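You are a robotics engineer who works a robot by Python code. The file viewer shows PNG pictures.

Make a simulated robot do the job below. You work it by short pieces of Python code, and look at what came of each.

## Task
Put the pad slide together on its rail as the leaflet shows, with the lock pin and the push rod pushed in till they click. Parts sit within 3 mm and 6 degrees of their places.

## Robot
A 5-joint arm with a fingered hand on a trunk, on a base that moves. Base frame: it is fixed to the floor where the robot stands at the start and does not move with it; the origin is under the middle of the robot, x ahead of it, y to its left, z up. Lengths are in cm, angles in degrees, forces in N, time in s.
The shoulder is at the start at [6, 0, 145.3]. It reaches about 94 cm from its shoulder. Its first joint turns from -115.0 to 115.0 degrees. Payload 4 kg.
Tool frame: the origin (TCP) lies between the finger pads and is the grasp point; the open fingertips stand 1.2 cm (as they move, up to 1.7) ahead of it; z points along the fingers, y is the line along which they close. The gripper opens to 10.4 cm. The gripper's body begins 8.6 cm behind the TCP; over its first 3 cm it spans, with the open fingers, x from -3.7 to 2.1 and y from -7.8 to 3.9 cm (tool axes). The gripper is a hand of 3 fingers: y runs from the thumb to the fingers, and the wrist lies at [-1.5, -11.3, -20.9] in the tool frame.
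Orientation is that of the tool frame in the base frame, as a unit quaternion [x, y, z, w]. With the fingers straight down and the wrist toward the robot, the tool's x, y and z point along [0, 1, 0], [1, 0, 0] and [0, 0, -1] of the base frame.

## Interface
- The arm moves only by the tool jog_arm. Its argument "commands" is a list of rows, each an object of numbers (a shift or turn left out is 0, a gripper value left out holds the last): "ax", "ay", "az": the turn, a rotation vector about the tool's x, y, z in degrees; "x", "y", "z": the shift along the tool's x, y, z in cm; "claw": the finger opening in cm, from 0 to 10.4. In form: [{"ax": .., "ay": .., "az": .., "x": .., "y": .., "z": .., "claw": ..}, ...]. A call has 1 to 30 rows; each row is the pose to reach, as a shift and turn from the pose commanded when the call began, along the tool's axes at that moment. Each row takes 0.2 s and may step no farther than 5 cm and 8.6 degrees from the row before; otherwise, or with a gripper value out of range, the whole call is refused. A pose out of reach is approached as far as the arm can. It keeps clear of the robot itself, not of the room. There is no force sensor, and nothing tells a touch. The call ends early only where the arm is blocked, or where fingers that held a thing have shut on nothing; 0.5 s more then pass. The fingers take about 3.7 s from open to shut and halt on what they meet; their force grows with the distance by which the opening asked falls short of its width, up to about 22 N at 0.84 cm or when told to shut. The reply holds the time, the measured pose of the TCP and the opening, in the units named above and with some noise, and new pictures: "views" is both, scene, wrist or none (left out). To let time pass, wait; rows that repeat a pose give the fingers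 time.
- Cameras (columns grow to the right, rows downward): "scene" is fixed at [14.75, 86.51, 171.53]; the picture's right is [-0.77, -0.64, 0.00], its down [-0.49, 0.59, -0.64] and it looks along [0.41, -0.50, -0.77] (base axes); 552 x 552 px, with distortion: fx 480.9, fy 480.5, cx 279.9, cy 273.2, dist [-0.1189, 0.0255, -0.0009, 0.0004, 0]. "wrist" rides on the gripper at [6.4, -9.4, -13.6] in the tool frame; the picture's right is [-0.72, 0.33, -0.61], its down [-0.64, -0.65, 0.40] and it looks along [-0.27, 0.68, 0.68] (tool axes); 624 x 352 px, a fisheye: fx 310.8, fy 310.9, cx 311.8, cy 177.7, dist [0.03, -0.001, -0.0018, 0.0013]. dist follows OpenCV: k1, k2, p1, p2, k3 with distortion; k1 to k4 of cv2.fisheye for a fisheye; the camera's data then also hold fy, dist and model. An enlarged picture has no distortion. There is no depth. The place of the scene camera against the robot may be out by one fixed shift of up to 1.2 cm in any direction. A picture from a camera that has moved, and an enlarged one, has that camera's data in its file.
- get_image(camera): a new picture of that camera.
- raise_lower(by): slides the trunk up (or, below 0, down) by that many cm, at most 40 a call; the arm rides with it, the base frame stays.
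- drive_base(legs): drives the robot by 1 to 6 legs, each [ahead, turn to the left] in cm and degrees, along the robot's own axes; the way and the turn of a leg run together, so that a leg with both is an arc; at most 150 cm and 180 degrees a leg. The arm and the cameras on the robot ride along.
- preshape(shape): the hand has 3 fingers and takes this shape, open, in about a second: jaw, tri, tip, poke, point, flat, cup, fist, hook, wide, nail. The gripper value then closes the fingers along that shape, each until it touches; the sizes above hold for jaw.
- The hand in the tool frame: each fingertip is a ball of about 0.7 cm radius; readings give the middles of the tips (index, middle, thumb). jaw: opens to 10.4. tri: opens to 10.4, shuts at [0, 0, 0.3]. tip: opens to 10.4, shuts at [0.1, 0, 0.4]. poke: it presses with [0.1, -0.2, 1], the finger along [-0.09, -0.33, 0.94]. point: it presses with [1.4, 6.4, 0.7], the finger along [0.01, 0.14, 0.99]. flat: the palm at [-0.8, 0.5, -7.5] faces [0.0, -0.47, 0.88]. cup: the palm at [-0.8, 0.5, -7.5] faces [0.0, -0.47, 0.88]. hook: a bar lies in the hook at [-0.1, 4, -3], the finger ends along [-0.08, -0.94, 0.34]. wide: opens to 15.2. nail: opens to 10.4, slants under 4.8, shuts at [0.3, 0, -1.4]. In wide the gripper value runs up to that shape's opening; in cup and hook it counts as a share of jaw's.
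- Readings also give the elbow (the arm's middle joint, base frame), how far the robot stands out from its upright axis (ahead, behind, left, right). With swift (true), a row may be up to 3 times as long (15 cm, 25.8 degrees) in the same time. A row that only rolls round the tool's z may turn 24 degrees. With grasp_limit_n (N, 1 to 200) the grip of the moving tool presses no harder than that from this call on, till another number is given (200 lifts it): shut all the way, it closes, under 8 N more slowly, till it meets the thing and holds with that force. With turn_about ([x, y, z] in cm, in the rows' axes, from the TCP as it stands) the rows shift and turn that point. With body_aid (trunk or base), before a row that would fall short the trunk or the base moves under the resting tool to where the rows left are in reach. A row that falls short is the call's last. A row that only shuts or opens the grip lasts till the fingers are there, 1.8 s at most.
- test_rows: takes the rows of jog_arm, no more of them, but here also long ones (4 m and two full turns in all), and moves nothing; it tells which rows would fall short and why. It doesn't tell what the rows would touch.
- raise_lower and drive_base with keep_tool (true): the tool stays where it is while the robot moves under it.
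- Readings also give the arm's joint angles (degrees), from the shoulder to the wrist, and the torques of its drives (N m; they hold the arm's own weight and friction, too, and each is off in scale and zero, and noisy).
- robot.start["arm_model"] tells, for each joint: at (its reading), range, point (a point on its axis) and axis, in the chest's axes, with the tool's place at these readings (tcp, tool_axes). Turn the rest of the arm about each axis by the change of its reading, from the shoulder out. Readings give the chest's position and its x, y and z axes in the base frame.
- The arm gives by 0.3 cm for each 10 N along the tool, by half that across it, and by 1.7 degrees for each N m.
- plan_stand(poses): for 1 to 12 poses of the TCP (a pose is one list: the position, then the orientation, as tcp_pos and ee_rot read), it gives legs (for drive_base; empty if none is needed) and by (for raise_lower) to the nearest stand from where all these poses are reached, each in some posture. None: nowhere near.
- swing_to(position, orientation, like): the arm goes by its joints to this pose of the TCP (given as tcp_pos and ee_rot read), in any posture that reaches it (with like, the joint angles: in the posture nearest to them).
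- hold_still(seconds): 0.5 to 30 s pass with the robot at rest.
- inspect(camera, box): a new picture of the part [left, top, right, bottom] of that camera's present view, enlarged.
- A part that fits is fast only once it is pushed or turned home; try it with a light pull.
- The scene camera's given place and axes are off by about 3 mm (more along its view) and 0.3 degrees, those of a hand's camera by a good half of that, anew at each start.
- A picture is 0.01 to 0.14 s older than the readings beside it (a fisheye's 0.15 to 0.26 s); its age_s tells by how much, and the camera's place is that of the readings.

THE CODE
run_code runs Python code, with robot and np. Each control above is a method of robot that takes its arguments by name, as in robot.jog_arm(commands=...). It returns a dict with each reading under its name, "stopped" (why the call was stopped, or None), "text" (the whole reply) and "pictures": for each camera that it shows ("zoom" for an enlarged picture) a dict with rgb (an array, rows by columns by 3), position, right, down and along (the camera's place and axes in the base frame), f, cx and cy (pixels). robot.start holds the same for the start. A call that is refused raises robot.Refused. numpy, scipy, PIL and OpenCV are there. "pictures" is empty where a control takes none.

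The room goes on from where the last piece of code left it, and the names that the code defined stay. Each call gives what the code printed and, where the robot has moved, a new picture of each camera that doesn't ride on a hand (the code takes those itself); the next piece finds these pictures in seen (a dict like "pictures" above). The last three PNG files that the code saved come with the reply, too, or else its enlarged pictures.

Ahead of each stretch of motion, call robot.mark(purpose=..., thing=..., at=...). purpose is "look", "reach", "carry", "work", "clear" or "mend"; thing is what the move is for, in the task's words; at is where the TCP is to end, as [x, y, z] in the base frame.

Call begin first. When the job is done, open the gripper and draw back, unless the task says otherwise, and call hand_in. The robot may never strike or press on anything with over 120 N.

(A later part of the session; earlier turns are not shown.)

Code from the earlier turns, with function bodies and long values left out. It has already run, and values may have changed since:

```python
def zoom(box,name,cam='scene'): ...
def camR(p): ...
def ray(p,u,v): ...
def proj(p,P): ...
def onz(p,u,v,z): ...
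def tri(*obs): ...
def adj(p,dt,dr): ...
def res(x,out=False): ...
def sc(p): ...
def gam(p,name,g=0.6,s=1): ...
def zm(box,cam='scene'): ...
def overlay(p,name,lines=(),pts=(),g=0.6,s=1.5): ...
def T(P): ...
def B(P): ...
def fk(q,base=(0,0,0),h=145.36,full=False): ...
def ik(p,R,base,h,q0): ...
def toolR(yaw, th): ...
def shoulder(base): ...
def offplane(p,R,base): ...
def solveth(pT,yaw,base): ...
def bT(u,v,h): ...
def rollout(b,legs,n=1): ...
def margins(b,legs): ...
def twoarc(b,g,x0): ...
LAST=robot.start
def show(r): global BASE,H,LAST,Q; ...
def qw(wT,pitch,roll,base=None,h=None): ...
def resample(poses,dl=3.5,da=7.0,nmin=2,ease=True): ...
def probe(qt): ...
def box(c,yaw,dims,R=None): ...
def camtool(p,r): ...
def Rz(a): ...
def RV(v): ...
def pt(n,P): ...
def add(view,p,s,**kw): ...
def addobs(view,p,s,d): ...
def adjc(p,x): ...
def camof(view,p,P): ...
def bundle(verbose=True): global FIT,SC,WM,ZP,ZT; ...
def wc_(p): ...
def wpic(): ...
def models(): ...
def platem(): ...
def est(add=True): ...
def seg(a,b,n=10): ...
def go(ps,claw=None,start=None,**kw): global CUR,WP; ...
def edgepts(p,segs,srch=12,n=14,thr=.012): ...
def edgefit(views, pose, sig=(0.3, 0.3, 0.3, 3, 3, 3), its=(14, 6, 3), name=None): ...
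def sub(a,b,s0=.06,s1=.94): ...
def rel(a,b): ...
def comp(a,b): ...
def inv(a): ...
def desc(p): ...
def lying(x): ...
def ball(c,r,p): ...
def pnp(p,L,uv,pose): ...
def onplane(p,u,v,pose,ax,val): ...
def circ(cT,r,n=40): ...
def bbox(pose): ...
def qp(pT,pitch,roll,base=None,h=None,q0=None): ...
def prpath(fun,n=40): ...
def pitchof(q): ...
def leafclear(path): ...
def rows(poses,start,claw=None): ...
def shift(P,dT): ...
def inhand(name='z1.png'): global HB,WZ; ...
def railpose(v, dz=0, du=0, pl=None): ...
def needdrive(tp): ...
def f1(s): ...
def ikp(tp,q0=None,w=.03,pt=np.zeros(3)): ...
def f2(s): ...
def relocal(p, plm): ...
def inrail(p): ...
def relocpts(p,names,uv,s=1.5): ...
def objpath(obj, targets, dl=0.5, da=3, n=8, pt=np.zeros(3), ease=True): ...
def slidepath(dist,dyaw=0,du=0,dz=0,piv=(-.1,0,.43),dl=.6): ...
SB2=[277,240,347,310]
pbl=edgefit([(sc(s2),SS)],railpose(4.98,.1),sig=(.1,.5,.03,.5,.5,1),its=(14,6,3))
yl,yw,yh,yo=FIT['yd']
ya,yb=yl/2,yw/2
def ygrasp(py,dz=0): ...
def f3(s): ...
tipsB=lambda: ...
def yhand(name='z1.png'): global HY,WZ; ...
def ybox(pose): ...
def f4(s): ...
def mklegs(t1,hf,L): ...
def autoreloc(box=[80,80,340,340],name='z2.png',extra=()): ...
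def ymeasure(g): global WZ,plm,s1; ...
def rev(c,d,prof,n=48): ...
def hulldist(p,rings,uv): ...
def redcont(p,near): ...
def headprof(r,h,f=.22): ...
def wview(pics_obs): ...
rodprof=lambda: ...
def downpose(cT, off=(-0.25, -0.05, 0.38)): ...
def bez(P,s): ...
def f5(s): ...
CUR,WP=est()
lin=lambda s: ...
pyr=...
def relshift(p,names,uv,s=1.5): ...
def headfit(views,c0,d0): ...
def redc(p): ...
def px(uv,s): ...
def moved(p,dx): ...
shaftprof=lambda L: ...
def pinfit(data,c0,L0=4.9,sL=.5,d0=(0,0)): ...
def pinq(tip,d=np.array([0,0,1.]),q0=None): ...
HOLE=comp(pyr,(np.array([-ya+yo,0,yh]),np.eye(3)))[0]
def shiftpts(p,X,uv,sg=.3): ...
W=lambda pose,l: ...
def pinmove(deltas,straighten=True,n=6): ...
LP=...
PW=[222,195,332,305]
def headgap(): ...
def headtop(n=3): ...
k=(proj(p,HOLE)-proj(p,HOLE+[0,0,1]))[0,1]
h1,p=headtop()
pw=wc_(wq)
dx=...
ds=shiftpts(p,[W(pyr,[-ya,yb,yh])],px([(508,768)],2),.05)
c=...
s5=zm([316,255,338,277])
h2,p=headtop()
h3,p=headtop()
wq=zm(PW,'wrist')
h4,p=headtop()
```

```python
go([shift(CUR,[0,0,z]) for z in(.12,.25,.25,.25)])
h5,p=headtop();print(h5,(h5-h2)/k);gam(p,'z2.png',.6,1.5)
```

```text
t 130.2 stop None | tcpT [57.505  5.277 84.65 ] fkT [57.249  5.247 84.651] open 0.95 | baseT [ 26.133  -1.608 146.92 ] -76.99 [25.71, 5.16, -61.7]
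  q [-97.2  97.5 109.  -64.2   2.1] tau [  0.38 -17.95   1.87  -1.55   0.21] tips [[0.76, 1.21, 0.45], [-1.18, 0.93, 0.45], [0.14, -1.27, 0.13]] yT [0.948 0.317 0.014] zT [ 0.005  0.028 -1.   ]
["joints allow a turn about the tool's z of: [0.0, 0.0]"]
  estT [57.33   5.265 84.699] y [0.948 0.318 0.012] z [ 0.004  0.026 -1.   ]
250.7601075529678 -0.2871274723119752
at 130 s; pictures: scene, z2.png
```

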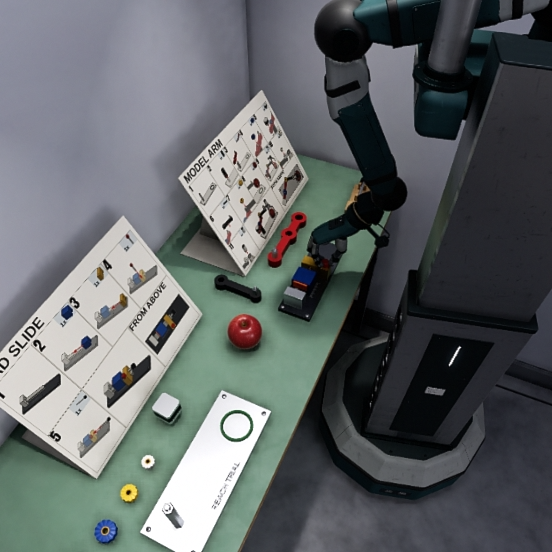

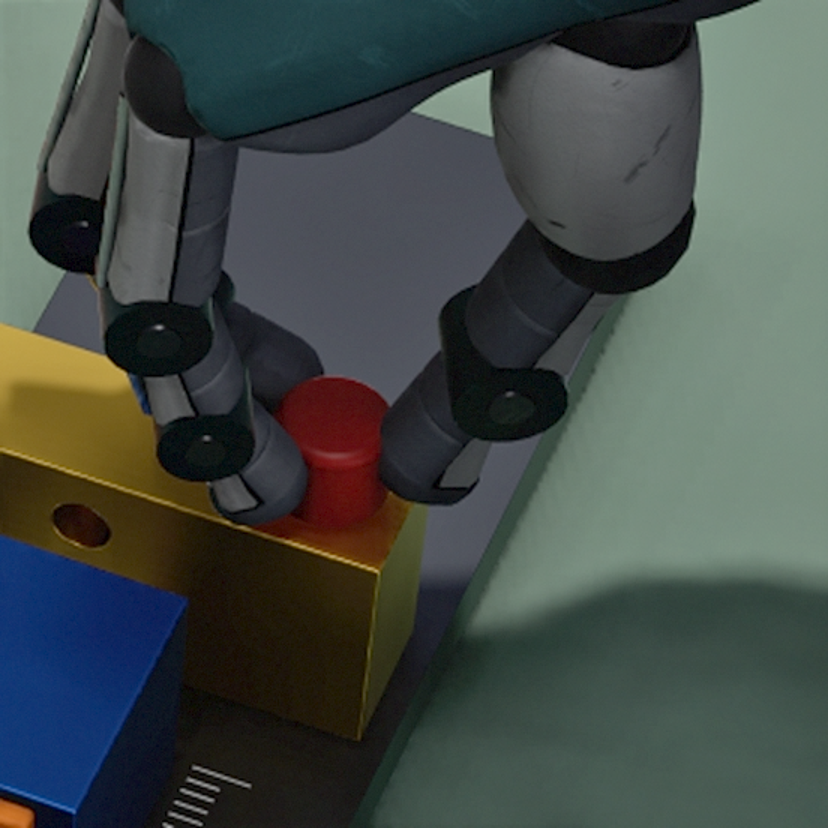

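```python
robot.mark(purpose='work',thing='lock pin',at=[float(a) for a in CUR[0]+[0,0,3]])
go([shift(CUR,[0,0,z]) for z in(.3,.8,1.3,1.8,2.1,2.1)]);g_,p=headgap()
if LAST['joint torques'][5]<-1.1 and g_>1.8:
    go([shift(CUR,[0,0,z]) for z in(.3,.8,1.3,1.5,1.5)])
gam(zm([305,226,355,276]),'z2.png',.6,1.5);wq=zm(PW,'wrist');gam(wq,'z3.png',.6,1.2)
```

```text
t 131.6 stop None | tcpT [57.426  5.289 87.25 ] fkT [57.194  5.164 87.178] open 0.95 | baseT [ 26.12   -1.615 146.93 ] -76.99 [25.71, 5.16, -61.7]
  q [-97.1  93.6 113.9 -65.3   2.1] tau [  0.22 -15.87   3.05  -0.84   0.14] tips [[0.76, 1.21, 0.45], [-1.18, 0.93, 0.45], [0.14, -1.27, 0.13]] yT [0.948 0.319 0.013] zT [ 0.005  0.026 -1.   ]
["joints allow a turn about the tool's z of: [0.0, 0.0]"]
  estT [57.146  5.156 87.222] y [0.948 0.319 0.014] z [ 0.006  0.026 -1.   ]
  head gap [ 3.002 -0.254]
at 132 s; pictures: scene, z2.png, z3.png
```

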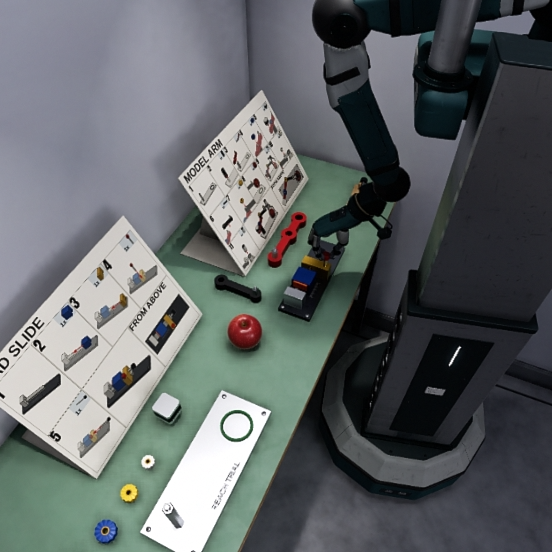

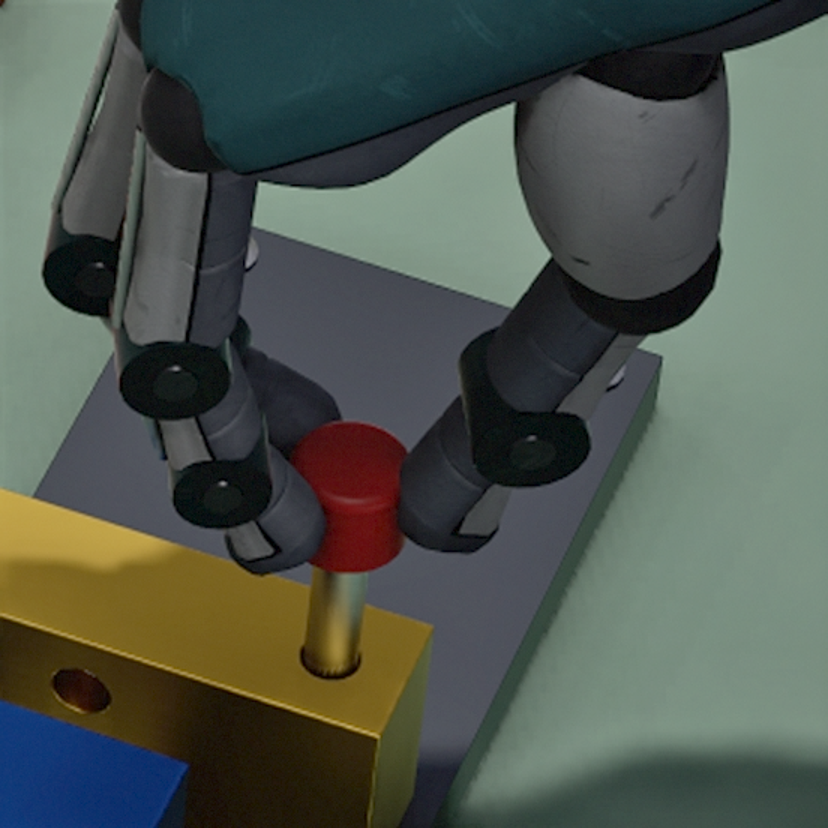

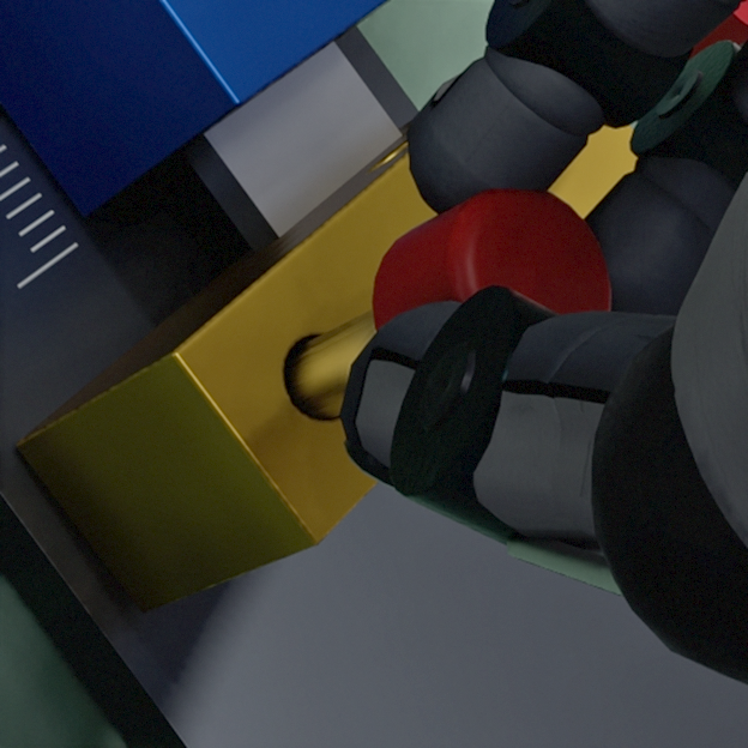

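```python
robot.mark(purpose='work',thing='lock pin',at=[float(a) for a in CUR[0]-[0,0,3]])
go([shift(CUR,[0.03,0,-z]) for z in(.3,.8,1.3,1.8,2.2,2.5,2.5)]);g_,p=headgap();gam(p,'z1.png',.6,1.5)
dz=CUR[0][2]-84.2+.35
go([shift(CUR,[0,0,-z*dz]) for z in(.2,.4,.6,.8,1,1,1)]);h6,p=headtop();print(dz,h6,(h6-h2)/k);gam(p,'z2.png',.6,1.5)
```

```text
t 133.0 stop None | tcpT [57.372  5.282 84.85 ] fkT [57.197  5.299 84.769] open 1.02 | baseT [ 26.077  -1.624 146.92 ] -76.99 [25.71, 5.16, -61.7]
  q [-97.3  97.3 109.2 -64.2   2.2] tau [ -0.31 -13.05   1.99  -0.06   0.05] tips [[0.72, 1.13, 0.28], [-1.18, 0.93, 0.45], [0.14, -1.27, 0.13]] yT [0.948 0.317 0.01 ] zT [ 0.002  0.026 -1.   ]
["joints allow a turn about the tool's z of: [0.0, 0.0]"]
  estT [57.347  5.288 84.834] y [0.948 0.318 0.012] z [ 0.004  0.025 -1.   ]
  head gap [-0.004 -0.48 ]
t 134.5 stop None | tcpT [57.384  5.289 84.21 ] fkT [57.317  5.263 84.139] open 1.06 | baseT [ 26.121  -1.688 146.85 ] -76.99 [25.7, 5.16, -61.7]
  q [-97.3  98.3 108.  -64.3   2.2] tau [ 0.53 -9.47  2.1   1.18 -0.12] tips [[0.72, 1.13, 0.28], [-1.21, 1.03, 0.18], [0.14, -1.27, 0.13]] yT [0.948 0.319 0.017] zT [ 0.009  0.027 -1.   ]
["joints allow a turn about the tool's z of: [0.0, 0.0]"]
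  estT [57.155  5.283 84.248] y [0.948 0.318 0.017] z [ 0.009  0.028 -1.   ]
0.9839993686491709 260.29865370005865 0.02938425780574127
at 135 s; pictures: scene, z1.png, z2.png
```

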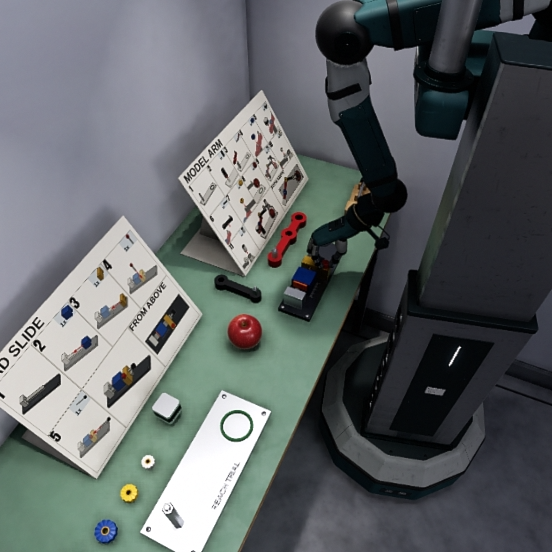

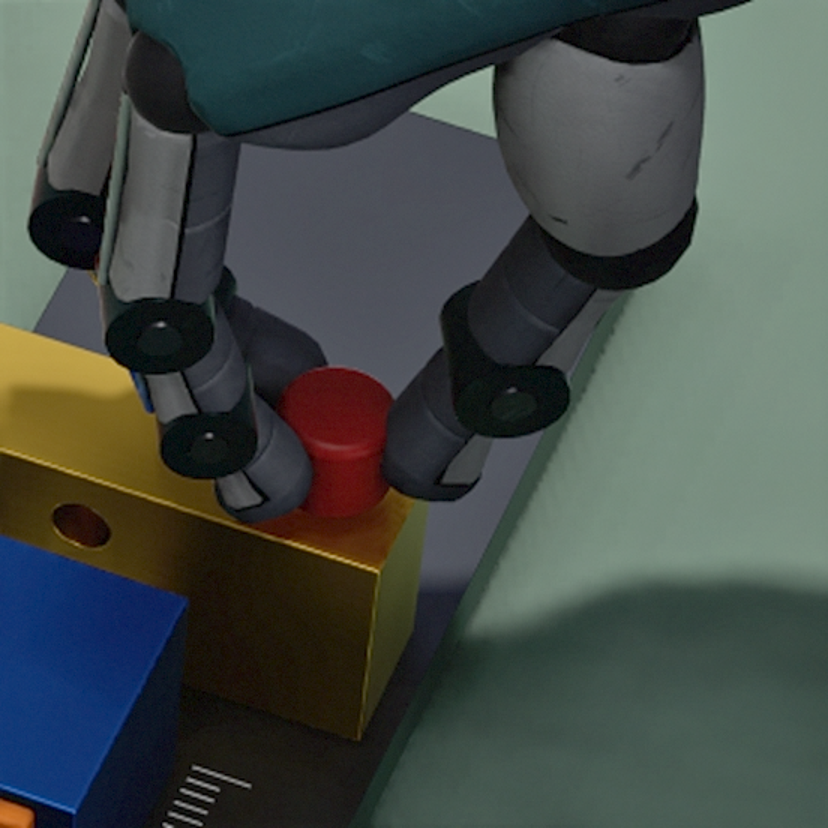

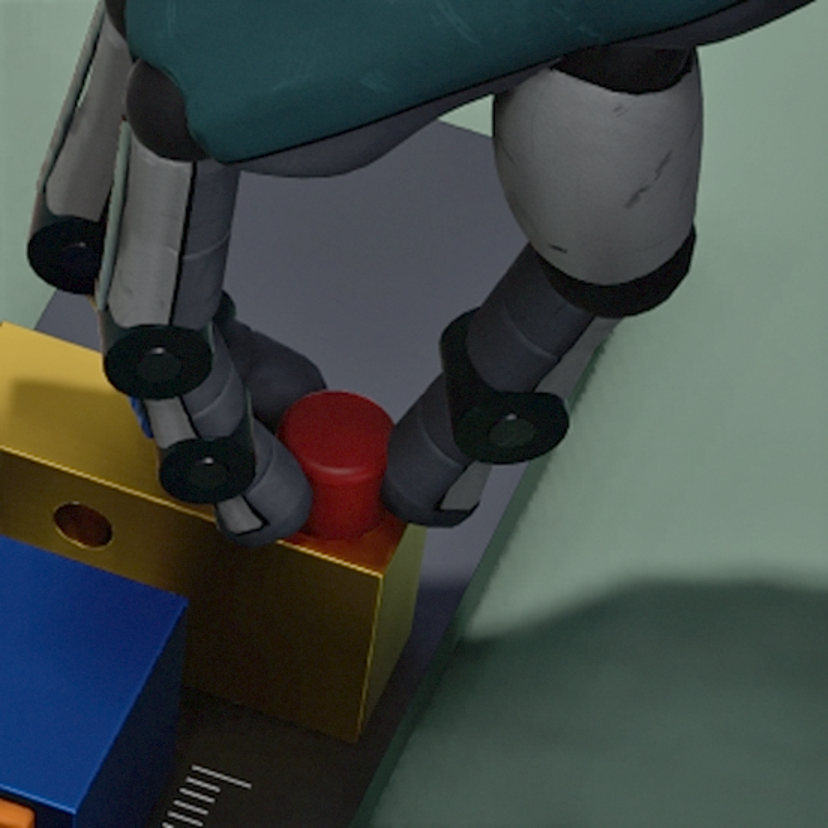

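```python
go([shift(CUR,[0,0,z]) for z in(.3,.5,.5,.5,.65,.8,.8)],claw=[0,2.4,2.4,2.4,2.4,2.4,2.4])
h7,p=headtop();print(h7,(h7-h2)/k);gam(zm([316,255,338,277]),'z1.png',.55,1.5);wq=zm(PW,'wrist');gam(wq,'z2.png',.6,1.5)
```

```text
t 136.4 stop None | tcpT [57.294  5.262 84.26 ] fkT [57.379  5.334 84.611] open 2.86 | baseT [ 26.23   -1.593 147.15 ] -76.99 [25.71, 5.16, -61.7]
  q [-97.3  98.  108.4 -64.3   2.1] tau [  0.43 -13.61   2.3   -0.02   0.01] tips [[0.54, 2.41, 0.52], [-1.12, 2.13, 0.42], [-0.01, -2.06, 0.19]] yT [0.947 0.32  0.016] zT [ 0.008  0.026 -1.   ]
["joints allow a turn about the tool's z of: [0.0, 0.0]"]
  estT [57.04   5.39  84.385] y [0.947 0.32  0.015] z [ 0.007  0.027 -1.   ]
259.992427724145 0.01922294894915202
at 136 s; pictures: scene, z1.png, z2.png
```

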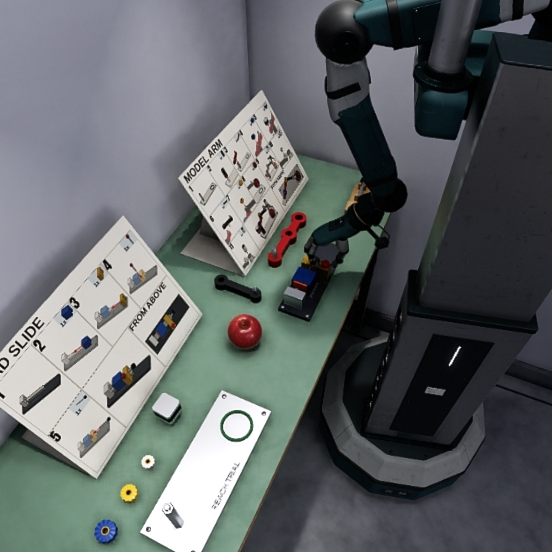

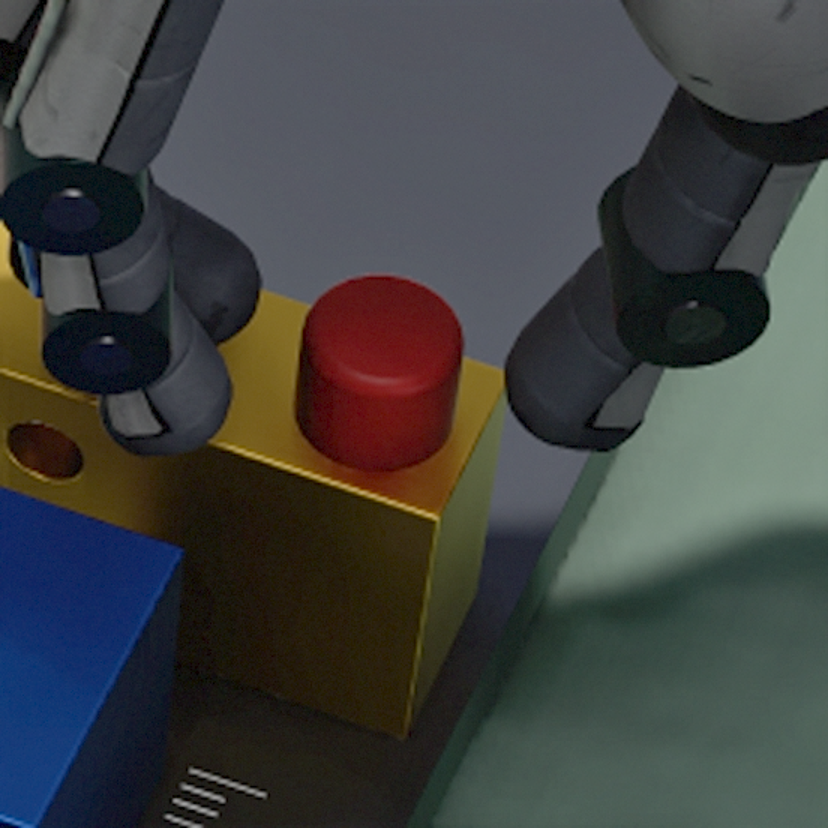

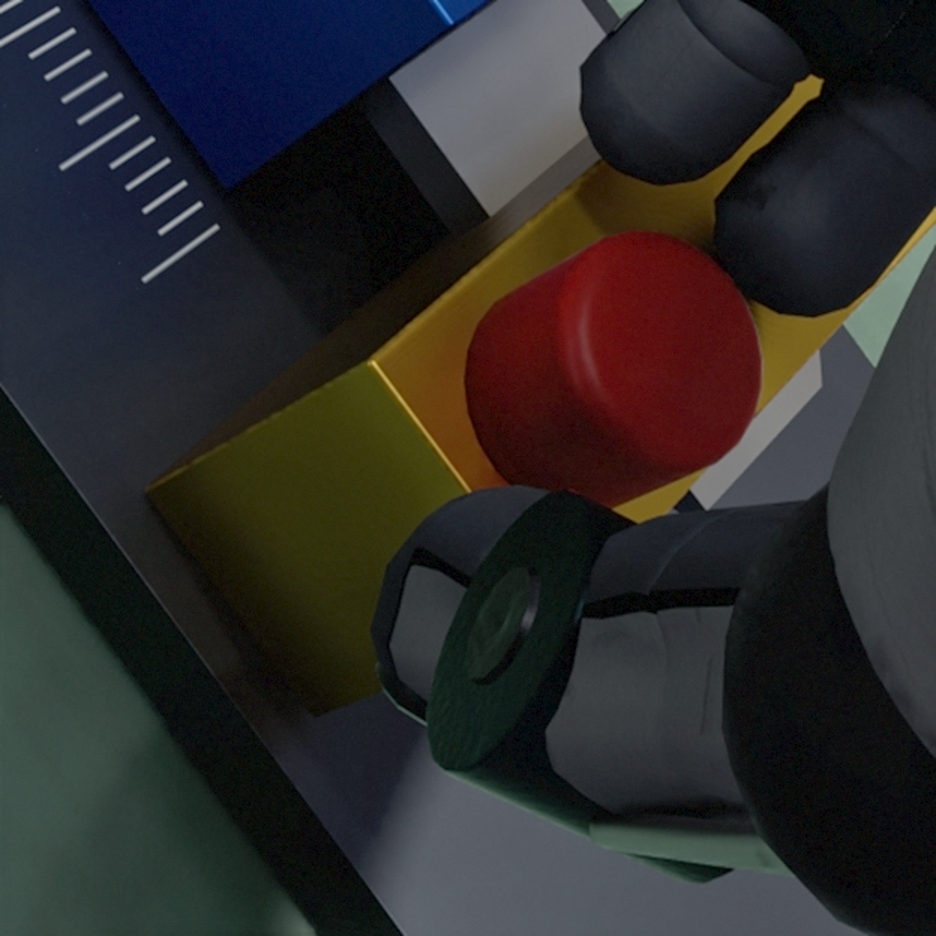

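```python
s5=zm([316,255,338,277]);ps5=sc(s5);pw=wc_(wq)
# place the wrist camera by the plate's marks and the blue block, then fit the yellow block and the head
plm=autoreloc(box=[100,80,350,330],name='z1.png');pw=relocal(pw,plm)
YW=[sub([-ya,yb,yh],[ya,yb,yh],.02,.3),sub([-ya,yb,yh],[-ya,-yb,yh],.05,.4),sub([-ya,yb,yh],[-ya,yb,0]),sub([-ya,yb,0],[-ya,-yb,0]),sub([-ya,-yb,yh],[ya,-yb,yh],.12,.17)]
YS5=[sub([-ya,yb,yh],[ya,yb,yh],.02,.3),sub([-ya,yb,yh],[-ya,-yb,yh]),sub([-ya,yb,yh],[-ya,yb,0]),sub([-ya,-yb,yh],[ya,-yb,yh],.34,.4),sub([-ya,-yb,yh],[ya,-yb,yh],.01,.05)]
pyn=edgefit([(pw,YW),(ps5,YS5)],pyr,sig=(.1,.1,.1,1,1,1),its=(8,4,3));print(inrail(pyn))
c,d,_=pinfit([(pw,[],px([(465,380),(497,302),(570,260),(640,232),(720,270),(761,375),(715,460),(620,503),(500,472)],1.5)),
 (ps5,[],px([(382,276),(325,297),(298,400),(463,335),(458,410),(378,472),(320,450),(435,453)],1.5))],HOLE+[0,0,.1],LP,.1)
print('head in block',pyn[1].T@(c-pyn[0]),yh,-ya+yo,'head in rail',inrail((c,np.eye(3)))[0])
```

```text
edgefit [-0.061  0.054 -0.077  0.023 -0.026  0.041] sd [0.034 0.012 0.042 0.136 0.132 0.128] med 0.25 111
  edgefit [ 0.071 -0.048  0.062 -0.75  -1.215  0.746] sd [0.01  0.017 0.012 0.182 0.144 0.205] med 0.39 109
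(array([-1.089, -0.006,  0.142]), array([-0.748, -1.253,  0.442]))
  pinfit [57.3    5.179 83.164] tilt [-0.033  0.317] L 4.91 res 2.9 sd [0.013 0.008 0.013 0.02  0.013 0.1  ]
head in block [-2.285 -0.03   3.881] 3.863981633806833 -2.2503107777252533 head in rail [-3.459 -0.003  3.972]
at 136 s; pictures: z1.png
```

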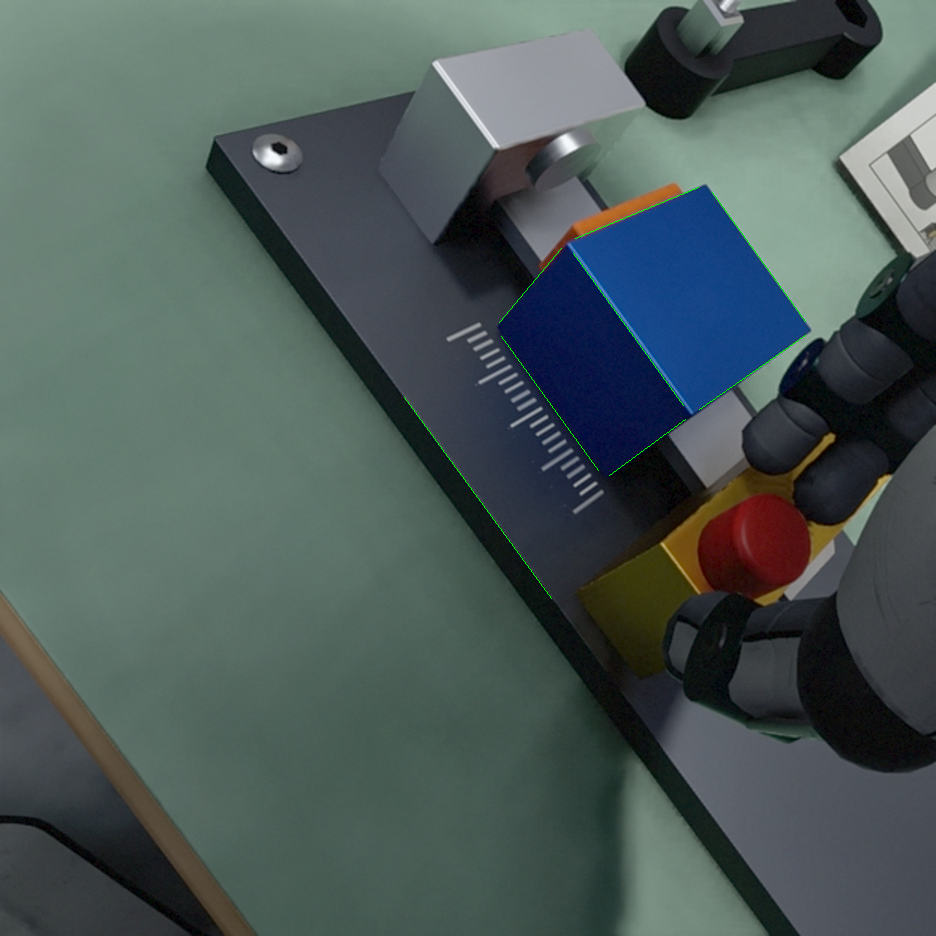

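```python
CURr=comp(comp(railpose(-6),inv(plm)),CUR);o=CURr[1].T@(c-CURr[0]);print('head bottom in tool',o)
up=.17+(1.36-o[2]);print(up)
g=shift(CUR,[0,0,up]);go([g,g]);print('free torque',LAST['joint torques'][5]);ZF=CUR[0][2]
go([CUR]*7,claw=0);wq=zm(PW,'wrist');gam(wq,'z1.png',.6,1.2);h8,p=headtop();print((h8-h2)/k)
go([shift(CUR,[0,0,-z]) for z in(.2,.4,.6,.8,.9,.9,.9)]);h9,p=headtop();print((h9-h2)/k);wq=zm(PW,'wrist');gam(wq,'z2.png',.6,1.2);gam(p,'z3.png',.6,1.5)
```

```text
head bottom in tool [-0.122  0.014  1.102]
0.42759295145739695
t 137.0 stop None | tcpT [57.294  5.376 84.79 ] fkT [57.445  5.353 84.93 ] open 2.7 | baseT [ 26.249  -1.598 147.14 ] -76.99 [25.71, 5.16, -61.7]
  q [-97.3  97.4 109.  -64.2   2.2] tau [  0.86 -14.98   2.91  -0.78   0.02] tips [[0.62, 1.82, 0.45], [-1.1, 1.95, 0.42], [-0.01, -2.06, 0.19]] yT [0.948 0.319 0.015] zT [ 0.006  0.027 -1.   ]
["joints allow a turn about the tool's z of: [0.0, 0.0]"]
  estT [57.246  5.381 84.734] y [0.947 0.32  0.011] z [ 0.003  0.027 -1.   ]
free torque -0.78
t 139.5 stop None | tcpT [57.31  5.32 84.78] fkT [57.456  5.283 84.938] open 0.6 | baseT [ 26.237  -1.605 147.15 ] -77.0 [25.71, 5.16, -61.7]
  q [-97.2  97.4 109.  -64.2   2.1] tau [  0.12 -16.22   1.74  -0.97   0.13] tips [[1.12, 0.69, 0.25], [-1.07, 0.95, 0.32], [0.07, -1.25, 0.31]] yT [0.948 0.317 0.015] zT [ 0.006  0.027 -1.   ]
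["joints allow a turn about the tool's z of: [0.0, 0.0]"]
  estT [57.263  5.328 84.731] y [0.948 0.319 0.012] z [ 0.004  0.026 -1.   ]
-0.06052974005972032
t 141.4 stop None | tcpT [57.497  5.704 84.31 ] fkT [57.493  5.793 84.327] open 0.45 | baseT [ 26.118  -1.355 146.96 ] -76.98 [25.7, 5.16, -61.7]
  q [-97.5  98.2 107.9 -64.4   2.3] tau [ 7.08 -7.35  4.8   2.   -0.85] tips [[0.44, 0.34, 0.32], [-1.06, 0.96, 0.32], [0.7, -0.61, 0.12]] yT [0.948 0.319 0.022] zT [ 0.013  0.029 -1.   ]
["joints allow a turn about the tool's z of: [0.0, 0.0]"]
  estT [57.473  5.73  84.351] y [0.947 0.321 0.022] z [ 0.014  0.029 -0.999]
-0.28233315043726404
at 141 s; pictures: scene, z1.png, z2.png, z3.png
```

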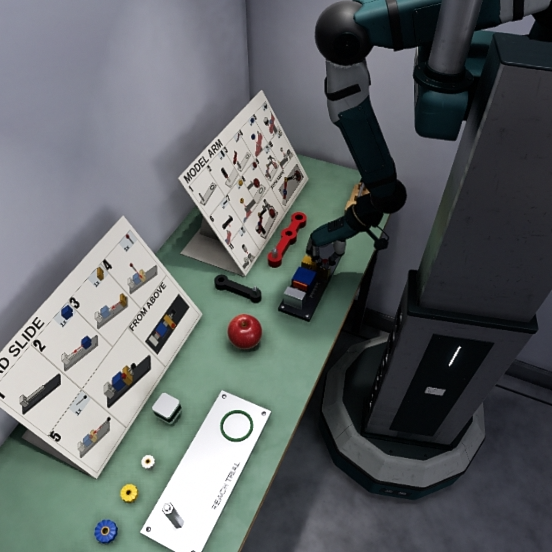

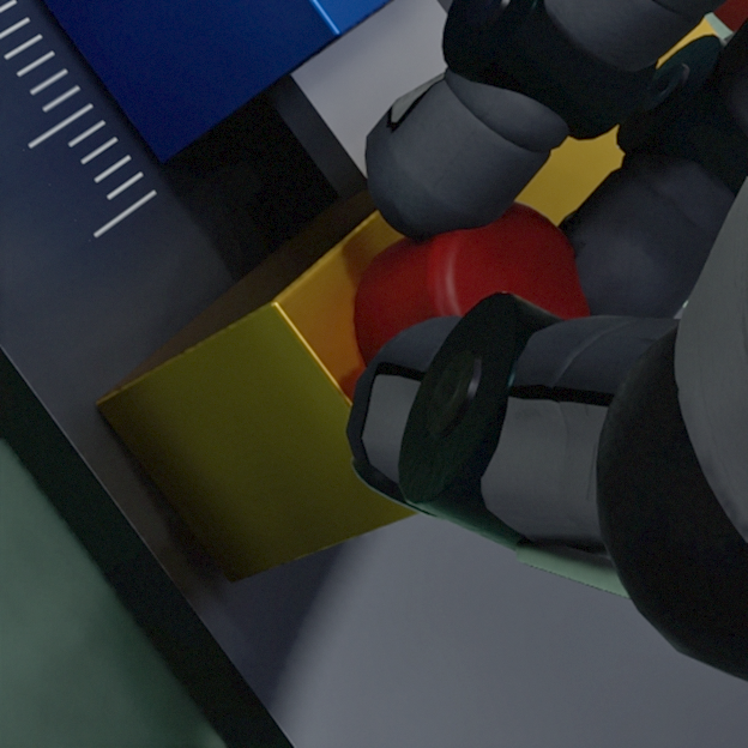

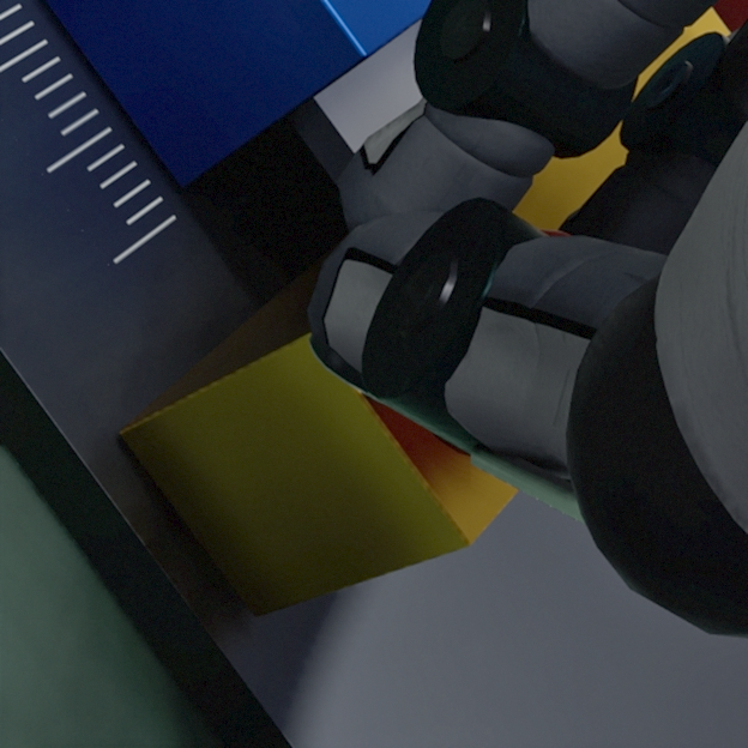

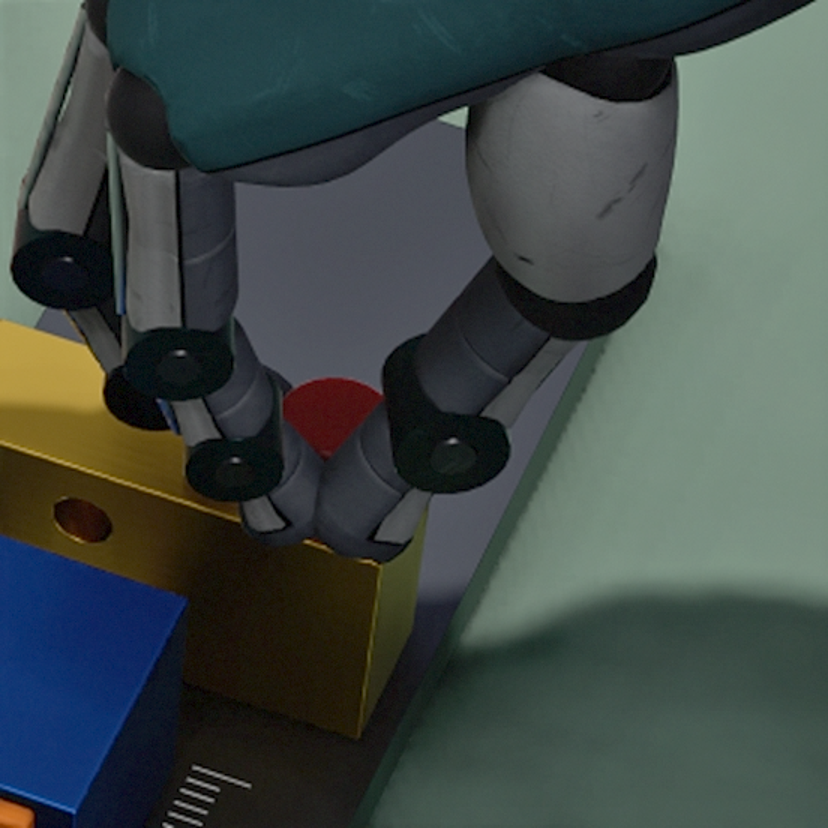

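```python
robot.mark(purpose='mend',thing='lock pin',at=[float(a) for a in CUR[0]+[0,0,.5]])
go([shift(CUR,[0,0,z]) for z in(.4,.75,.9,.9,.9,.9,.9)],claw=2.8)
h10,p=headtop();print((h10-h2)/k);s5=zm([316,255,338,277]);gam(s5,'z1.png',.55,1.5);wq=zm(PW,'wrist');gam(wq,'z2.png',.6,1.5);overlay(sc(zm(SB2)),'z3.png',ybox(pyn)[4:8]+bbox(pbl)[4:8],s=1.5)
```

```text
t 142.9 stop None | tcpT [57.361  5.358 84.7  ] fkT [57.23   5.369 84.781] open 2.93 | baseT [ 26.145  -1.601 146.99 ] -76.99 [25.7, 5.16, -61.7]
  q [-97.4  97.4 109.1 -64.2   2.2] tau [  0.34 -14.66   1.54  -0.65   0.06] tips [[0.64, 2.08, 0.45], [-1.12, 2.05, 0.24], [0.02, -2.14, 0.28]] yT [0.948 0.319 0.012] zT [ 0.003  0.027 -1.   ]
["joints allow a turn about the tool's z of: [0.0, 0.0]"]
  estT [57.212  5.392 84.705] y [0.948 0.319 0.011] z [ 0.002  0.028 -1.   ]
-0.10841719580985798
at 143 s; pictures: scene, z1.png, z2.png, z3.png
```

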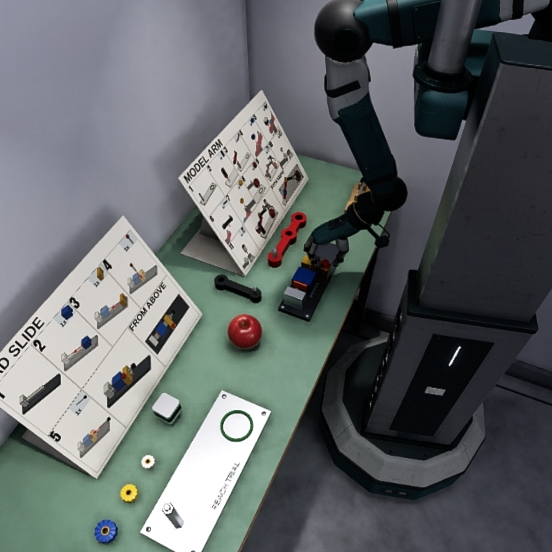

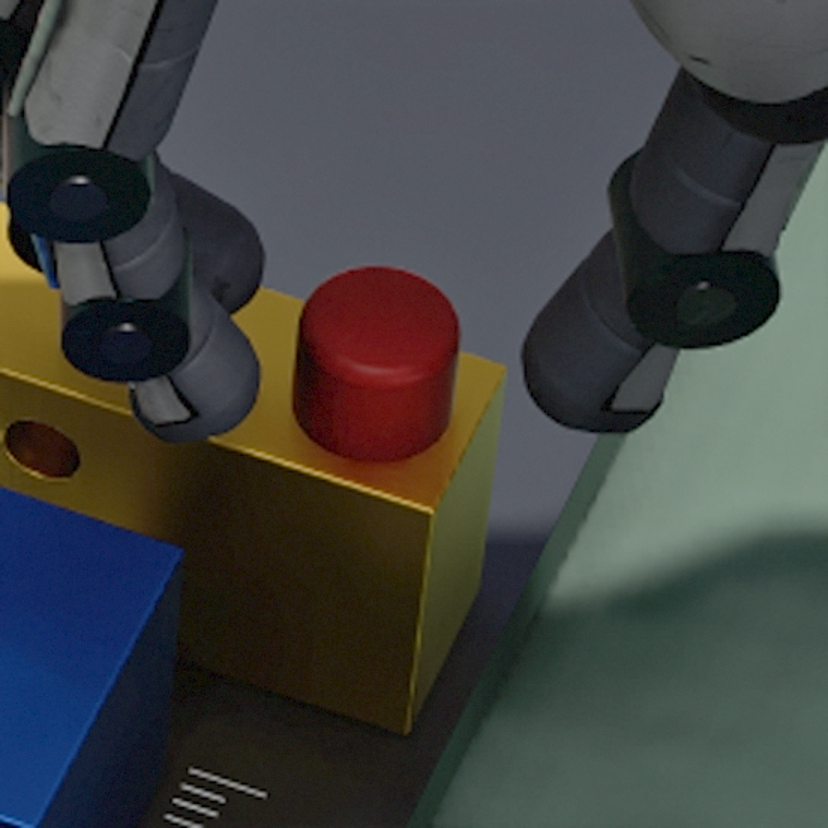

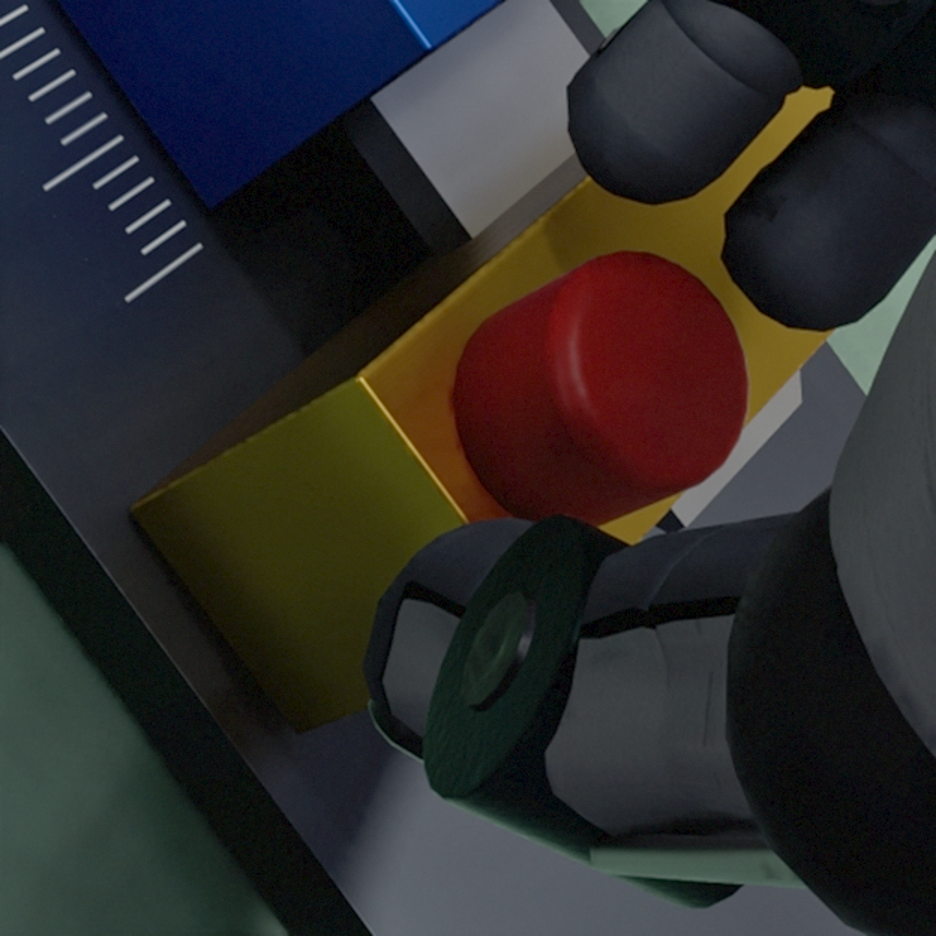

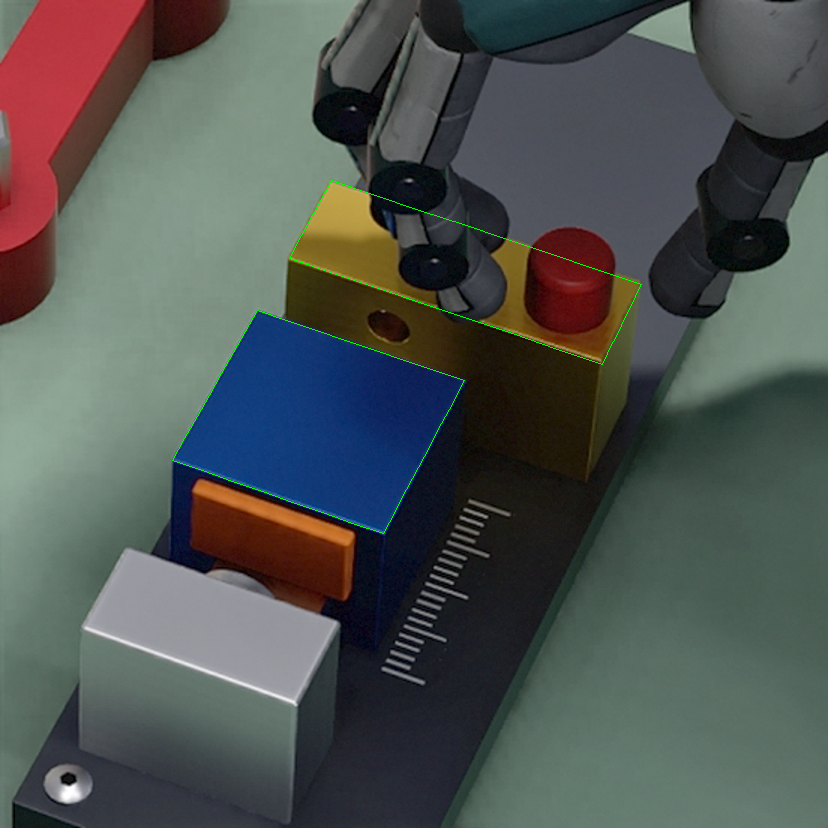

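```python
robot.mark(purpose='work',thing='lock pin',at=[float(a) for a in HOLE+[0,0,2.5]])
go([shift(CUR,[0,-.3*min(z/2.3,1),z]) for z in(.5,1.3,2.,2.3)])
r=robot.preshape(shape='poke');show(r);CUR,WP=est()
wq=zm([222,180,342,300],'wrist');overlay(wc_(wq),'z2.png',[ball(c_,.7,wc_(wq)) for c_ in tipsB()]);s5=zm([300,228,355,283]);overlay(sc(s5),'z3.png',[ball(c_,.7,sc(s5)) for c_ in tipsB()],s=2)
plm=autoreloc(box=[100,80,350,330],name='z1.png');M=comp(railpose(-6),inv(plm));print('index - head top',T(M[0]+M[1]@tipsB()[0]-c)-[0,0,1.5])
```

```text
t 144.3 stop None | tcpT [57.428  4.915 87.08 ] fkT [57.319  5.016 87.093] open 2.93 | baseT [ 26.145  -1.601 146.99 ] -76.99 [25.71, 5.16, -61.7]
  q [-96.8  93.8 113.6 -65.2   1.8] tau [  0.51 -14.98   2.24  -0.69   0.14] tips [[0.64, 2.08, 0.45], [-1.12, 2.05, 0.24], [0.02, -2.14, 0.28]] yT [0.949 0.316 0.014] zT [ 0.008  0.02  -1.   ]
["joints allow a turn about the tool's z of: [0.0, 0.0]"]
  estT [57.203  5.021 87.106] y [0.949 0.314 0.014] z [ 0.007  0.023 -1.   ]
t 145.9 stop None | tcpT [57.415  4.908 87.07 ] fkT [57.317  5.006 87.093] open 0.0 | baseT [ 26.142  -1.611 146.99 ] -76.99 [25.71, 5.16, -61.7]
  q [-96.8  93.8 113.6 -65.2   1.8] tau [  0.09 -14.71   2.69  -0.57   0.11] tips [[0.16, 0.67, 0.55], [-0.89, -0.43, -4.15], [1.21, 0.01, -3.85]] yT [0.949 0.316 0.014] zT [ 0.008  0.02  -1.   ]
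  edgefit [ 0.057 -0.062  0.125  0.036 -0.009 -0.011] sd [0.037 0.014 0.052 0.14  0.136 0.132] med 0.25 97
index - head top [0.622 0.151 1.649]
at 146 s; pictures: scene, z2.png, z3.png, z1.png
```

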